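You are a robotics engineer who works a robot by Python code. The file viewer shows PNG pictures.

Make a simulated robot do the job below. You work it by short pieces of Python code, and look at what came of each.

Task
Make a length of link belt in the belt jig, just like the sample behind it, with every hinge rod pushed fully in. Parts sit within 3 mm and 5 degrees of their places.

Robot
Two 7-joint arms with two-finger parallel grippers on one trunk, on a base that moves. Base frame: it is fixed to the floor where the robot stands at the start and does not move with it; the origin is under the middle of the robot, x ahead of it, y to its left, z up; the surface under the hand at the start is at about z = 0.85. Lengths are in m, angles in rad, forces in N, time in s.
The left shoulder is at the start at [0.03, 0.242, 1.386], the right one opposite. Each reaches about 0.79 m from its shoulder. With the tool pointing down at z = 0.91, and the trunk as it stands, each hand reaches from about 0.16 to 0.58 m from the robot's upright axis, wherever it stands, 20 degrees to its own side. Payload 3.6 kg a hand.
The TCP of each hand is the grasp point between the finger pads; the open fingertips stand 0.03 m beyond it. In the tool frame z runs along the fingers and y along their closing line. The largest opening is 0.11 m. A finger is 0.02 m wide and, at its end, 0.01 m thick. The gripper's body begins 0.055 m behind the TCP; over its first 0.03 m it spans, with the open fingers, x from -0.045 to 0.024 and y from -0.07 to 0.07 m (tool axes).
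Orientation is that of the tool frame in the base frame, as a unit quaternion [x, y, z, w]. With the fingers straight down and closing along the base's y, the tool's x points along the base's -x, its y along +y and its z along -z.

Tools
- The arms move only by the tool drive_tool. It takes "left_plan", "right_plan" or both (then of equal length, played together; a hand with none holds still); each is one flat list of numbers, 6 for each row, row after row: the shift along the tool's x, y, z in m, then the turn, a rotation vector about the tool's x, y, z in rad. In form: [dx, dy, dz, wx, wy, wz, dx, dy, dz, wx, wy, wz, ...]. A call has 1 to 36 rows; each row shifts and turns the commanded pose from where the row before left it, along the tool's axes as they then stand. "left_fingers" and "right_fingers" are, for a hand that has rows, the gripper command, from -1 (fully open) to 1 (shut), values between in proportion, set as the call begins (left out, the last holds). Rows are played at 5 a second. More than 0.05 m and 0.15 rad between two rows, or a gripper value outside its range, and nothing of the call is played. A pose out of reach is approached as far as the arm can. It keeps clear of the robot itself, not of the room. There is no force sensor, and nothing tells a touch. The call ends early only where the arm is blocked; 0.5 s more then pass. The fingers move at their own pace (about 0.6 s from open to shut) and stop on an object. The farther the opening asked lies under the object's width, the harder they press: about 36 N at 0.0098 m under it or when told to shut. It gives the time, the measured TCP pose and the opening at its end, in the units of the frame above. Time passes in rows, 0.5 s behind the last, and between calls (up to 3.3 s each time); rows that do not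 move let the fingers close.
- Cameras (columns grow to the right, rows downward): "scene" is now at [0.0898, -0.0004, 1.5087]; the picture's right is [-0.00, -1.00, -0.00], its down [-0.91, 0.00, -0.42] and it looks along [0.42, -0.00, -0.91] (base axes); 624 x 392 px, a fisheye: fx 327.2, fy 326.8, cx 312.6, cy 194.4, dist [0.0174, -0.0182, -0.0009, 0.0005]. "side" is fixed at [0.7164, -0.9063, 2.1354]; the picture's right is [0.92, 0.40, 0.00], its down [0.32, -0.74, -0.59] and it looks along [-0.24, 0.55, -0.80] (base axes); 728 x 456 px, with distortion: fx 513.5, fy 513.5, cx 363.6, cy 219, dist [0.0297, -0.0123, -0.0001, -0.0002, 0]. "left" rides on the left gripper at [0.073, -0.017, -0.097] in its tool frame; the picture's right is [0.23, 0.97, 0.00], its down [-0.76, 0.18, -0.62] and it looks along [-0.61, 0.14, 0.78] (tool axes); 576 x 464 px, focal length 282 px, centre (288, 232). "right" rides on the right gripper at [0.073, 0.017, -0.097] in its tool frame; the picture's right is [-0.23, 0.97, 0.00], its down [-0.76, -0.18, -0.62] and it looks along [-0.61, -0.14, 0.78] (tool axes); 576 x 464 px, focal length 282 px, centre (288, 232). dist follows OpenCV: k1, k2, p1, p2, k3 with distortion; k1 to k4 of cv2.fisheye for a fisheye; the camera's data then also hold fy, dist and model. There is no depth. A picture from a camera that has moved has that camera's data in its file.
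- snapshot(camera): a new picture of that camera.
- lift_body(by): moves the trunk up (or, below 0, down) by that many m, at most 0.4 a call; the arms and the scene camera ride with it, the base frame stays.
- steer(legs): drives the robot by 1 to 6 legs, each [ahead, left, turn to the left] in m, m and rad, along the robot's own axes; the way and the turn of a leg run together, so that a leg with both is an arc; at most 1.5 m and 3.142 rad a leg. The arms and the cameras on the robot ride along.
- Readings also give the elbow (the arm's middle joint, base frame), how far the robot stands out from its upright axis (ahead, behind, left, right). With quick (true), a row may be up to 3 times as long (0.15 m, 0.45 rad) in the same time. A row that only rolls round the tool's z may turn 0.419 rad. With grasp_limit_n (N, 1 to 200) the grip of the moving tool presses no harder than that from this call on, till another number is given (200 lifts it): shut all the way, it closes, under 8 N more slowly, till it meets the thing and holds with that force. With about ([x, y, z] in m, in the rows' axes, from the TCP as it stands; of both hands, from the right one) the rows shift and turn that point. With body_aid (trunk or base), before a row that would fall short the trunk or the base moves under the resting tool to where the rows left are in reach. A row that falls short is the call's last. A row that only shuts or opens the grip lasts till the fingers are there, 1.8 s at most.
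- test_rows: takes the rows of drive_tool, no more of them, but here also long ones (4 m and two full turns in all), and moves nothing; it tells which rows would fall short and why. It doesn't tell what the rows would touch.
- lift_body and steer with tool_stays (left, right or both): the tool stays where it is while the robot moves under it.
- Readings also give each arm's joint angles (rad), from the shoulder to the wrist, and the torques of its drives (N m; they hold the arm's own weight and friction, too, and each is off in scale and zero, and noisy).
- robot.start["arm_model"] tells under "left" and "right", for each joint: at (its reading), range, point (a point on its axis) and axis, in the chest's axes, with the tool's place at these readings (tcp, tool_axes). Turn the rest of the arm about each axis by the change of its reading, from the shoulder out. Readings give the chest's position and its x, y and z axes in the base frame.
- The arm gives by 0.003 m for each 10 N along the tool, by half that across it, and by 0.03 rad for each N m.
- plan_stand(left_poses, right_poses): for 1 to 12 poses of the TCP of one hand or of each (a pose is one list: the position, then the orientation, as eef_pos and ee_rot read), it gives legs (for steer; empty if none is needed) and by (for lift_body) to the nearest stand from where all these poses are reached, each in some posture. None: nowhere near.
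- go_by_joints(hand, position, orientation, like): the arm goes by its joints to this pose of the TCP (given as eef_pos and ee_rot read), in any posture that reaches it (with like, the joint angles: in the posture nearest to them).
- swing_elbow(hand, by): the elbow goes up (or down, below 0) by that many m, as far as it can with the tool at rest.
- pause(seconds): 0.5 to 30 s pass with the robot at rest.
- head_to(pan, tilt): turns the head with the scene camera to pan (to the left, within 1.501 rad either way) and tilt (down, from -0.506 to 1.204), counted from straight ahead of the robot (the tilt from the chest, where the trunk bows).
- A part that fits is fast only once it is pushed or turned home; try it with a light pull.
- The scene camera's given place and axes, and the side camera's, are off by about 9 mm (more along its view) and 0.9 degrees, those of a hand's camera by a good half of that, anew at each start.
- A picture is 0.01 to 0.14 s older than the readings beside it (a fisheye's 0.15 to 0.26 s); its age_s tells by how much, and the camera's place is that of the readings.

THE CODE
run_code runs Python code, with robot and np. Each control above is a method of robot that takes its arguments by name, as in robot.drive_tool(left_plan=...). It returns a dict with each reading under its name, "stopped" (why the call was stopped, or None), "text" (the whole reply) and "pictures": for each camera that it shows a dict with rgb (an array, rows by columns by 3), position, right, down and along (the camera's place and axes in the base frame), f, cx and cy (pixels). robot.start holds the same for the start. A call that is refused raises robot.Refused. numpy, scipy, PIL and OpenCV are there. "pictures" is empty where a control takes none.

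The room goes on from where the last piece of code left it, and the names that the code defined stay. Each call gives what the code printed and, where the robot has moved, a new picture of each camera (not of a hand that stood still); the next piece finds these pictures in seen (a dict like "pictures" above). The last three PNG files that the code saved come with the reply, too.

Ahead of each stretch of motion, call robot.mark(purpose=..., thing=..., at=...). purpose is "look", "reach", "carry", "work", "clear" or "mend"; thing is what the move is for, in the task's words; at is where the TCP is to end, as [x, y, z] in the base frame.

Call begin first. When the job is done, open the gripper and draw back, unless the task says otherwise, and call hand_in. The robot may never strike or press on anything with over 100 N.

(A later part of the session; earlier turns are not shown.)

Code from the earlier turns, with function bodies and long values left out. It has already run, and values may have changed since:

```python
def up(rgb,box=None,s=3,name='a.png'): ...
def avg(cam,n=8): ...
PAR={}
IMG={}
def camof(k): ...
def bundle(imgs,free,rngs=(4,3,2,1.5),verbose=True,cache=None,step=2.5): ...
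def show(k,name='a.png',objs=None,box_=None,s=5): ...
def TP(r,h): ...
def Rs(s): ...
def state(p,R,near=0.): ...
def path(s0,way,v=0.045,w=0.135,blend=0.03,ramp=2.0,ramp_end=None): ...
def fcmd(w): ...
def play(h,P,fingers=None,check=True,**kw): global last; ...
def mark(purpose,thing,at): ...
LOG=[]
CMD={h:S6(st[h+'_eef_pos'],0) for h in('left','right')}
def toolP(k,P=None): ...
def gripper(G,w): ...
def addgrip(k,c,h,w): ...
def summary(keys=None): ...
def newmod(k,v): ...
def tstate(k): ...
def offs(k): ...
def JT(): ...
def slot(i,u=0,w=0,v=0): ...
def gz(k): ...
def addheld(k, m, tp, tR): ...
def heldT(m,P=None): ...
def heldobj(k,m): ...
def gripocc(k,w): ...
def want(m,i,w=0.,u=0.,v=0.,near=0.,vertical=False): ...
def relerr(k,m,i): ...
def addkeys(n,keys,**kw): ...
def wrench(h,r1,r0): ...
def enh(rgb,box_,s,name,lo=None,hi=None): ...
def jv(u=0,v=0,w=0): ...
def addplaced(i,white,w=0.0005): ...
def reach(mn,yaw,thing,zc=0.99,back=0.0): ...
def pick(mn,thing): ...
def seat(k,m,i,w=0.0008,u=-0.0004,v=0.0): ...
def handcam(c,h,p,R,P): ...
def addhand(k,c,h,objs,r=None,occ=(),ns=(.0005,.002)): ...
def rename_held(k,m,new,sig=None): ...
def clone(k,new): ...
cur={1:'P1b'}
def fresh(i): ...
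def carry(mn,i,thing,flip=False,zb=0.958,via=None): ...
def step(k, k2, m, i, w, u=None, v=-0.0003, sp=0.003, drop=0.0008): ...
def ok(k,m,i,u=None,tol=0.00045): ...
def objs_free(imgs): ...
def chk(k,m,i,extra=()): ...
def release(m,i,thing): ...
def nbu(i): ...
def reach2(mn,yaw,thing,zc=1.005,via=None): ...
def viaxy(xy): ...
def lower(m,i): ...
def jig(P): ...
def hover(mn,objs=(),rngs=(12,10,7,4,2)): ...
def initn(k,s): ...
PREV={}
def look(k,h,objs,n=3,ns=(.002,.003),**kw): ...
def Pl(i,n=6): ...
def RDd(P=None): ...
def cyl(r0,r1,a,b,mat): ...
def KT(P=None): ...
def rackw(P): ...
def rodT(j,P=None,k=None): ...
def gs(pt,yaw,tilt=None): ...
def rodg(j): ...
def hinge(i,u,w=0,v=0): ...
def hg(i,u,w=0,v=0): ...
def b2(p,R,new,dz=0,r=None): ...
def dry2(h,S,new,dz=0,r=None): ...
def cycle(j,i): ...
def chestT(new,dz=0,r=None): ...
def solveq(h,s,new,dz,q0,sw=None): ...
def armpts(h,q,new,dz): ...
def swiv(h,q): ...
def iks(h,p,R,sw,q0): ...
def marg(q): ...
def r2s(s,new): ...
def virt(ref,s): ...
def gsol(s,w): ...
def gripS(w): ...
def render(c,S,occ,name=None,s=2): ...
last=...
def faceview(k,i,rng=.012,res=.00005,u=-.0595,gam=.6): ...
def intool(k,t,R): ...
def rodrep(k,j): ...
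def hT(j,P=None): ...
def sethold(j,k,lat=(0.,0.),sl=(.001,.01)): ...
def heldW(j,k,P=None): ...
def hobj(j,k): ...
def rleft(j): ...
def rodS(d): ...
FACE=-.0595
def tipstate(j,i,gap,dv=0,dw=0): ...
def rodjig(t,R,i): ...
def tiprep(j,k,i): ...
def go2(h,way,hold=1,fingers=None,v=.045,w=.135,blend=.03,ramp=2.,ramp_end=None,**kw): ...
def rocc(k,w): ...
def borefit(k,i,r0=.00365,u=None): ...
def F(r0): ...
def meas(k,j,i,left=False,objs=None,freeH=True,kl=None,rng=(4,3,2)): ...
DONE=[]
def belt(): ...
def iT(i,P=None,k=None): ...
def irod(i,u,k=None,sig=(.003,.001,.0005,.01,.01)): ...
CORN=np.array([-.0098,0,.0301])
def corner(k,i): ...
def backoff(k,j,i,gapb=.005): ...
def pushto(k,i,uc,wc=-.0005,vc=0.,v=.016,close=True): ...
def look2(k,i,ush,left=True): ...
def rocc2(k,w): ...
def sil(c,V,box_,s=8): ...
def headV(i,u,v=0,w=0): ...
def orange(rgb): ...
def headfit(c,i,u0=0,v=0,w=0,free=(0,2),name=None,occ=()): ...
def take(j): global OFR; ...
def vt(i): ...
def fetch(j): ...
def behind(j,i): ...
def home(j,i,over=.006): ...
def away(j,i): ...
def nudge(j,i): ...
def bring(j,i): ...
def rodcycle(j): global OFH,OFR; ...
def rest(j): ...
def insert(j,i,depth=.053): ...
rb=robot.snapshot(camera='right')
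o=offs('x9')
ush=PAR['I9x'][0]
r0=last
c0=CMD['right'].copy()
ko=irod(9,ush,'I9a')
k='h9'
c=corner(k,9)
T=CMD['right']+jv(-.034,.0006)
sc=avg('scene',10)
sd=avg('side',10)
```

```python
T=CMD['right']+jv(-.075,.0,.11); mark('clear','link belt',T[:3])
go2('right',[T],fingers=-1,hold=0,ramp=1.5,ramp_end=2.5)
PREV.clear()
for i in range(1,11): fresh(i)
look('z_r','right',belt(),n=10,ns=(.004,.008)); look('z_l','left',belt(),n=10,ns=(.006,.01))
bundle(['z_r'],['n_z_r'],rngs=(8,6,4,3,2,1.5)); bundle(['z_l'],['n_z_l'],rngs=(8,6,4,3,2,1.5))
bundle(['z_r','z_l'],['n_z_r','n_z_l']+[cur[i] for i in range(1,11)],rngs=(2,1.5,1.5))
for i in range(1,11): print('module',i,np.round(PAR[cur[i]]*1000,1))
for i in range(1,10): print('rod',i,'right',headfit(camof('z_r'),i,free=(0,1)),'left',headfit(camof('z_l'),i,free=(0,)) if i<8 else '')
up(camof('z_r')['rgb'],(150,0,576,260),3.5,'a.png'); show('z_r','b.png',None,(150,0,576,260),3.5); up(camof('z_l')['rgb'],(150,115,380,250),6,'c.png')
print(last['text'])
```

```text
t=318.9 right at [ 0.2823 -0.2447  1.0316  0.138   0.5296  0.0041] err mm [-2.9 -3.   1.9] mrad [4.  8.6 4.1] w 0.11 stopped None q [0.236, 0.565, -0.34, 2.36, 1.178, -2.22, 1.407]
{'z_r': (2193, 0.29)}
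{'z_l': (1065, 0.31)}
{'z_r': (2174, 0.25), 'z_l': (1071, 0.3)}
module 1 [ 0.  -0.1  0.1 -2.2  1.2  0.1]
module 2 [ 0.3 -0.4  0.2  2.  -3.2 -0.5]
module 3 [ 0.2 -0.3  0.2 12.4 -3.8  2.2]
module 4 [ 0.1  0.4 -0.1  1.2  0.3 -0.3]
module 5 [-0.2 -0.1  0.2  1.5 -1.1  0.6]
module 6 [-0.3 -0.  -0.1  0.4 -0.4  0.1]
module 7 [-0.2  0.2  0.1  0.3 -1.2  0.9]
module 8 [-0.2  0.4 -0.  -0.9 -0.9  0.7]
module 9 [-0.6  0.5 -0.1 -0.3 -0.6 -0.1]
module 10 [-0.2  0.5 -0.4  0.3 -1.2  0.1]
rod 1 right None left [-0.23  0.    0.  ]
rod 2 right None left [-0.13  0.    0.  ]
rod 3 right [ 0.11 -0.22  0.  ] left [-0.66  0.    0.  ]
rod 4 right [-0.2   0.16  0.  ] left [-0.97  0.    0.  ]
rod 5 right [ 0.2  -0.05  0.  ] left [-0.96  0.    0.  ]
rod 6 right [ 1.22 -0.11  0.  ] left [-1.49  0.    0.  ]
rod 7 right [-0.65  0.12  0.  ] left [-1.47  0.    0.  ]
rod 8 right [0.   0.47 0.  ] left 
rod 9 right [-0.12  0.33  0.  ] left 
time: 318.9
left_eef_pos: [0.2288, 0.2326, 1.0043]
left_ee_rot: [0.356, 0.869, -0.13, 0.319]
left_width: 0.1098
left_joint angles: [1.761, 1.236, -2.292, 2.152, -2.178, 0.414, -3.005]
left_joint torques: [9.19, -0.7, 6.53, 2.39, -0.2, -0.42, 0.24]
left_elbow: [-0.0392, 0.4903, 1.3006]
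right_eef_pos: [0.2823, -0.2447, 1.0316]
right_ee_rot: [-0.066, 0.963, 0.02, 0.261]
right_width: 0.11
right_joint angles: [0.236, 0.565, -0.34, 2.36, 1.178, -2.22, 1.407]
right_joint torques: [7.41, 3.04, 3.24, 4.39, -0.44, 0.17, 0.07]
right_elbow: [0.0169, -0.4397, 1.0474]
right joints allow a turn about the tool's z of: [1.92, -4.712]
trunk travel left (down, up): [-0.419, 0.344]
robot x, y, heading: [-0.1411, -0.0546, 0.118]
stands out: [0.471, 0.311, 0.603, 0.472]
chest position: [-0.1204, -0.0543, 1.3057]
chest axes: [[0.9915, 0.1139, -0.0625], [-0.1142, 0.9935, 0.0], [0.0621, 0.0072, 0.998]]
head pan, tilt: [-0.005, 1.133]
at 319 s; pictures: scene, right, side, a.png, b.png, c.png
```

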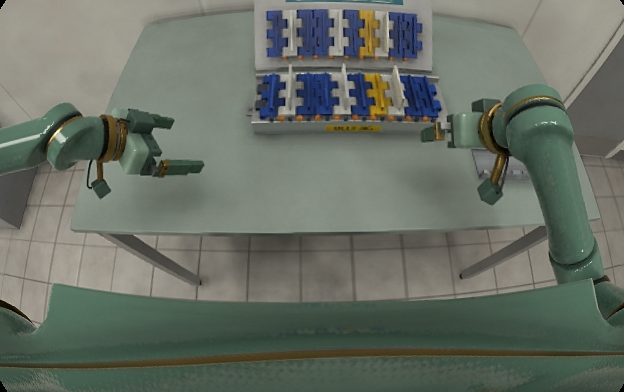

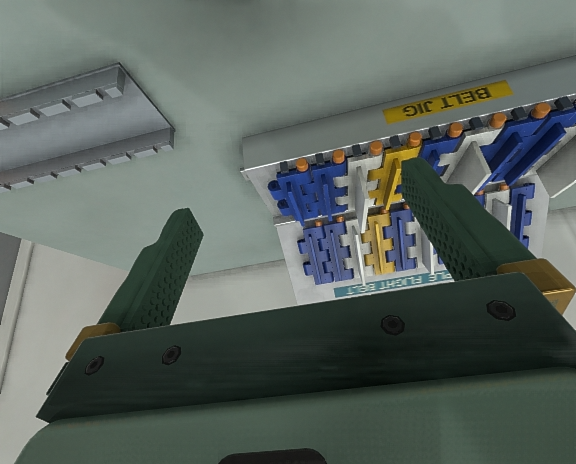

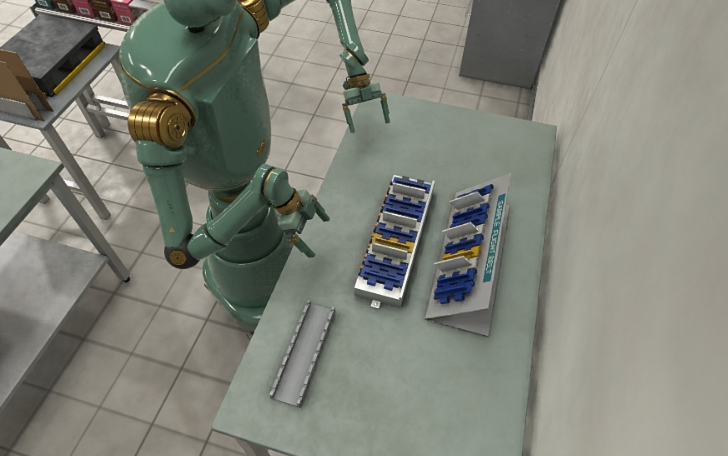

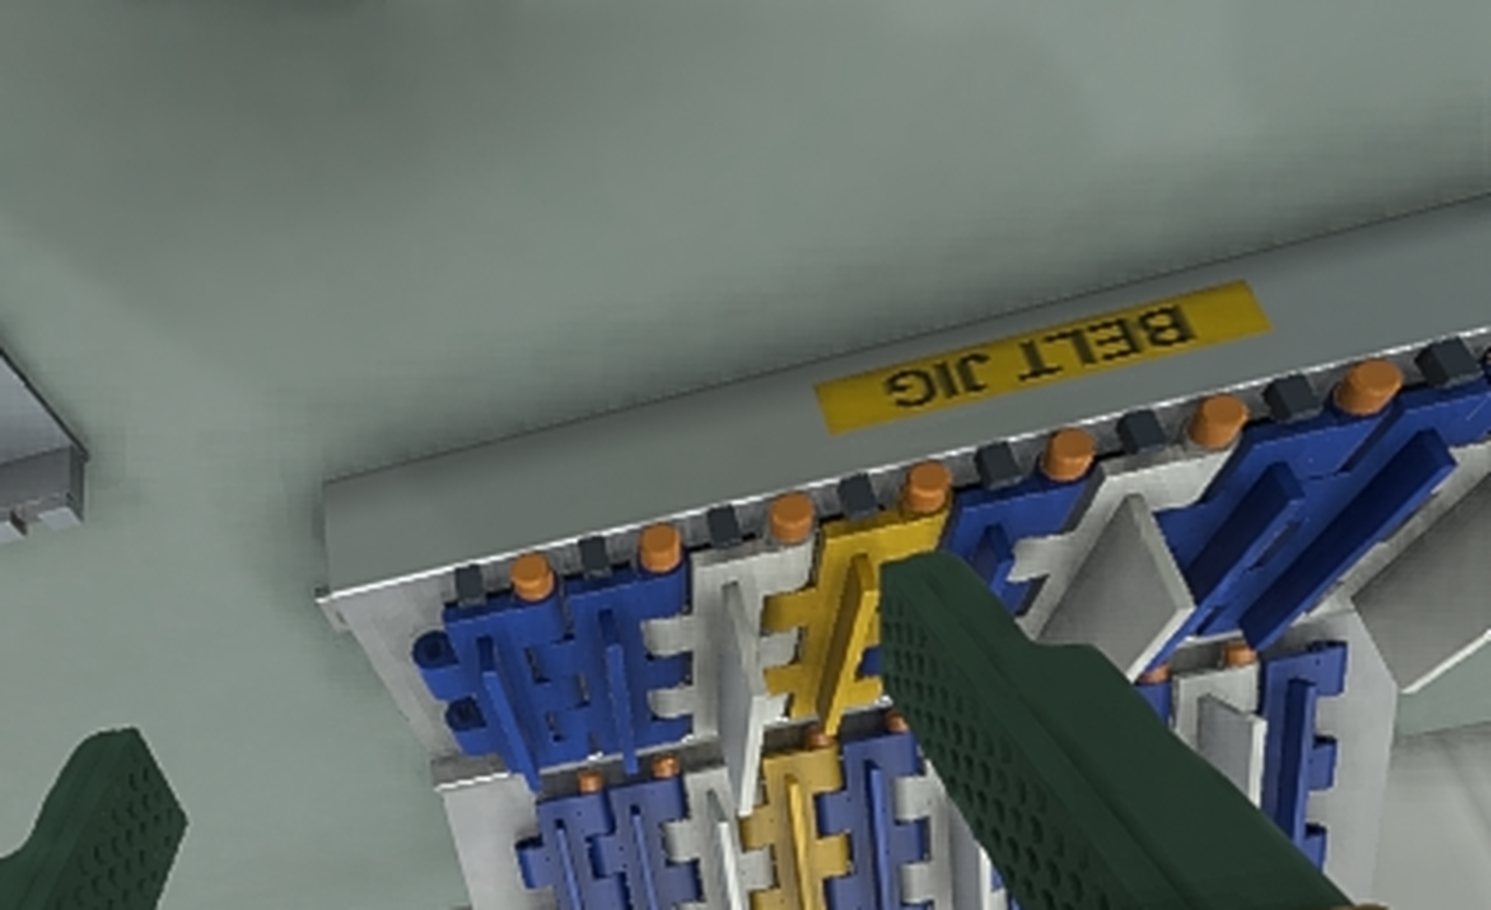

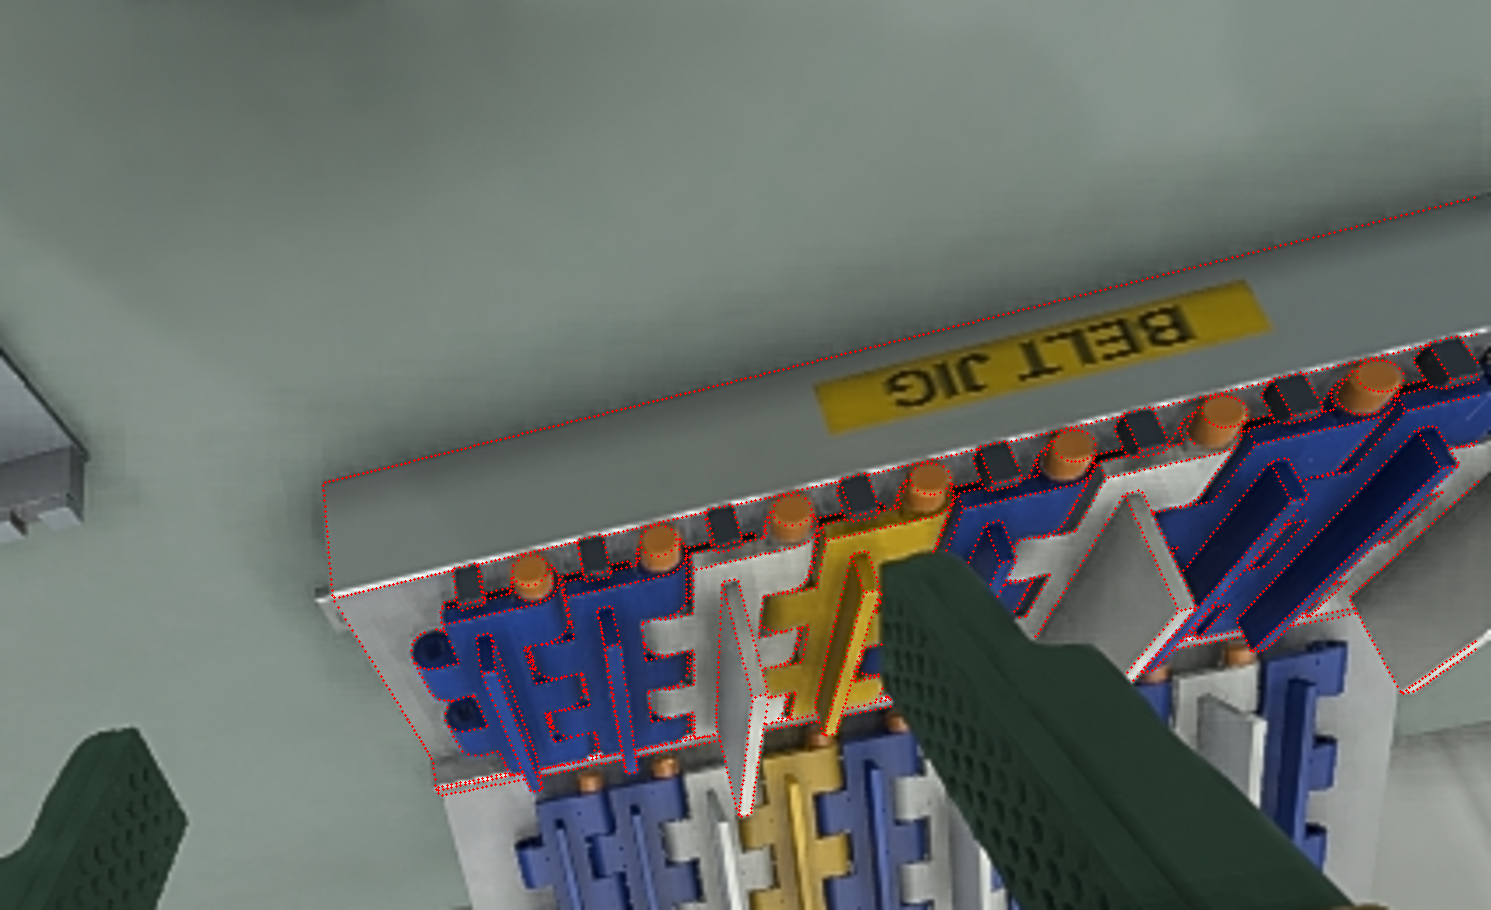

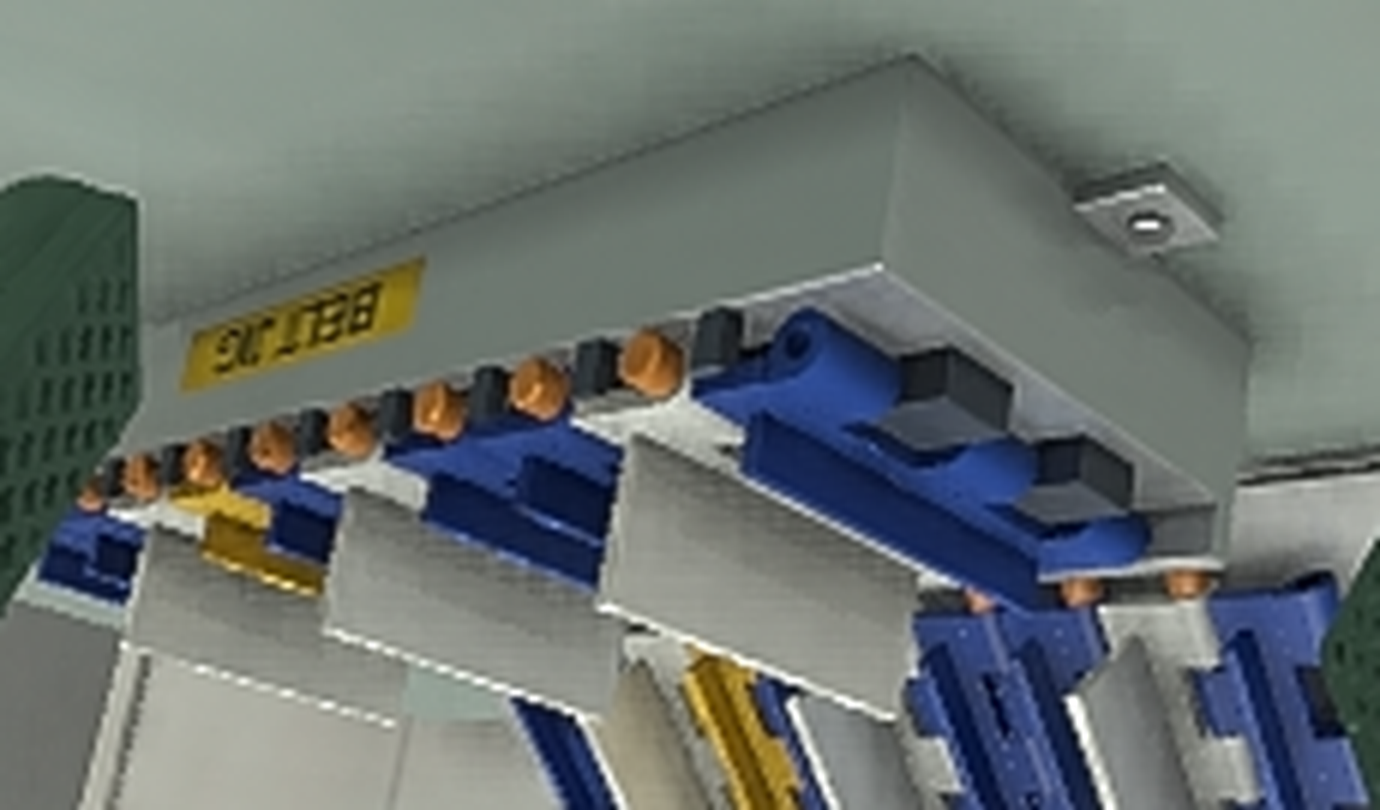

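Request:
hand_in()

```text
Handed in.
```

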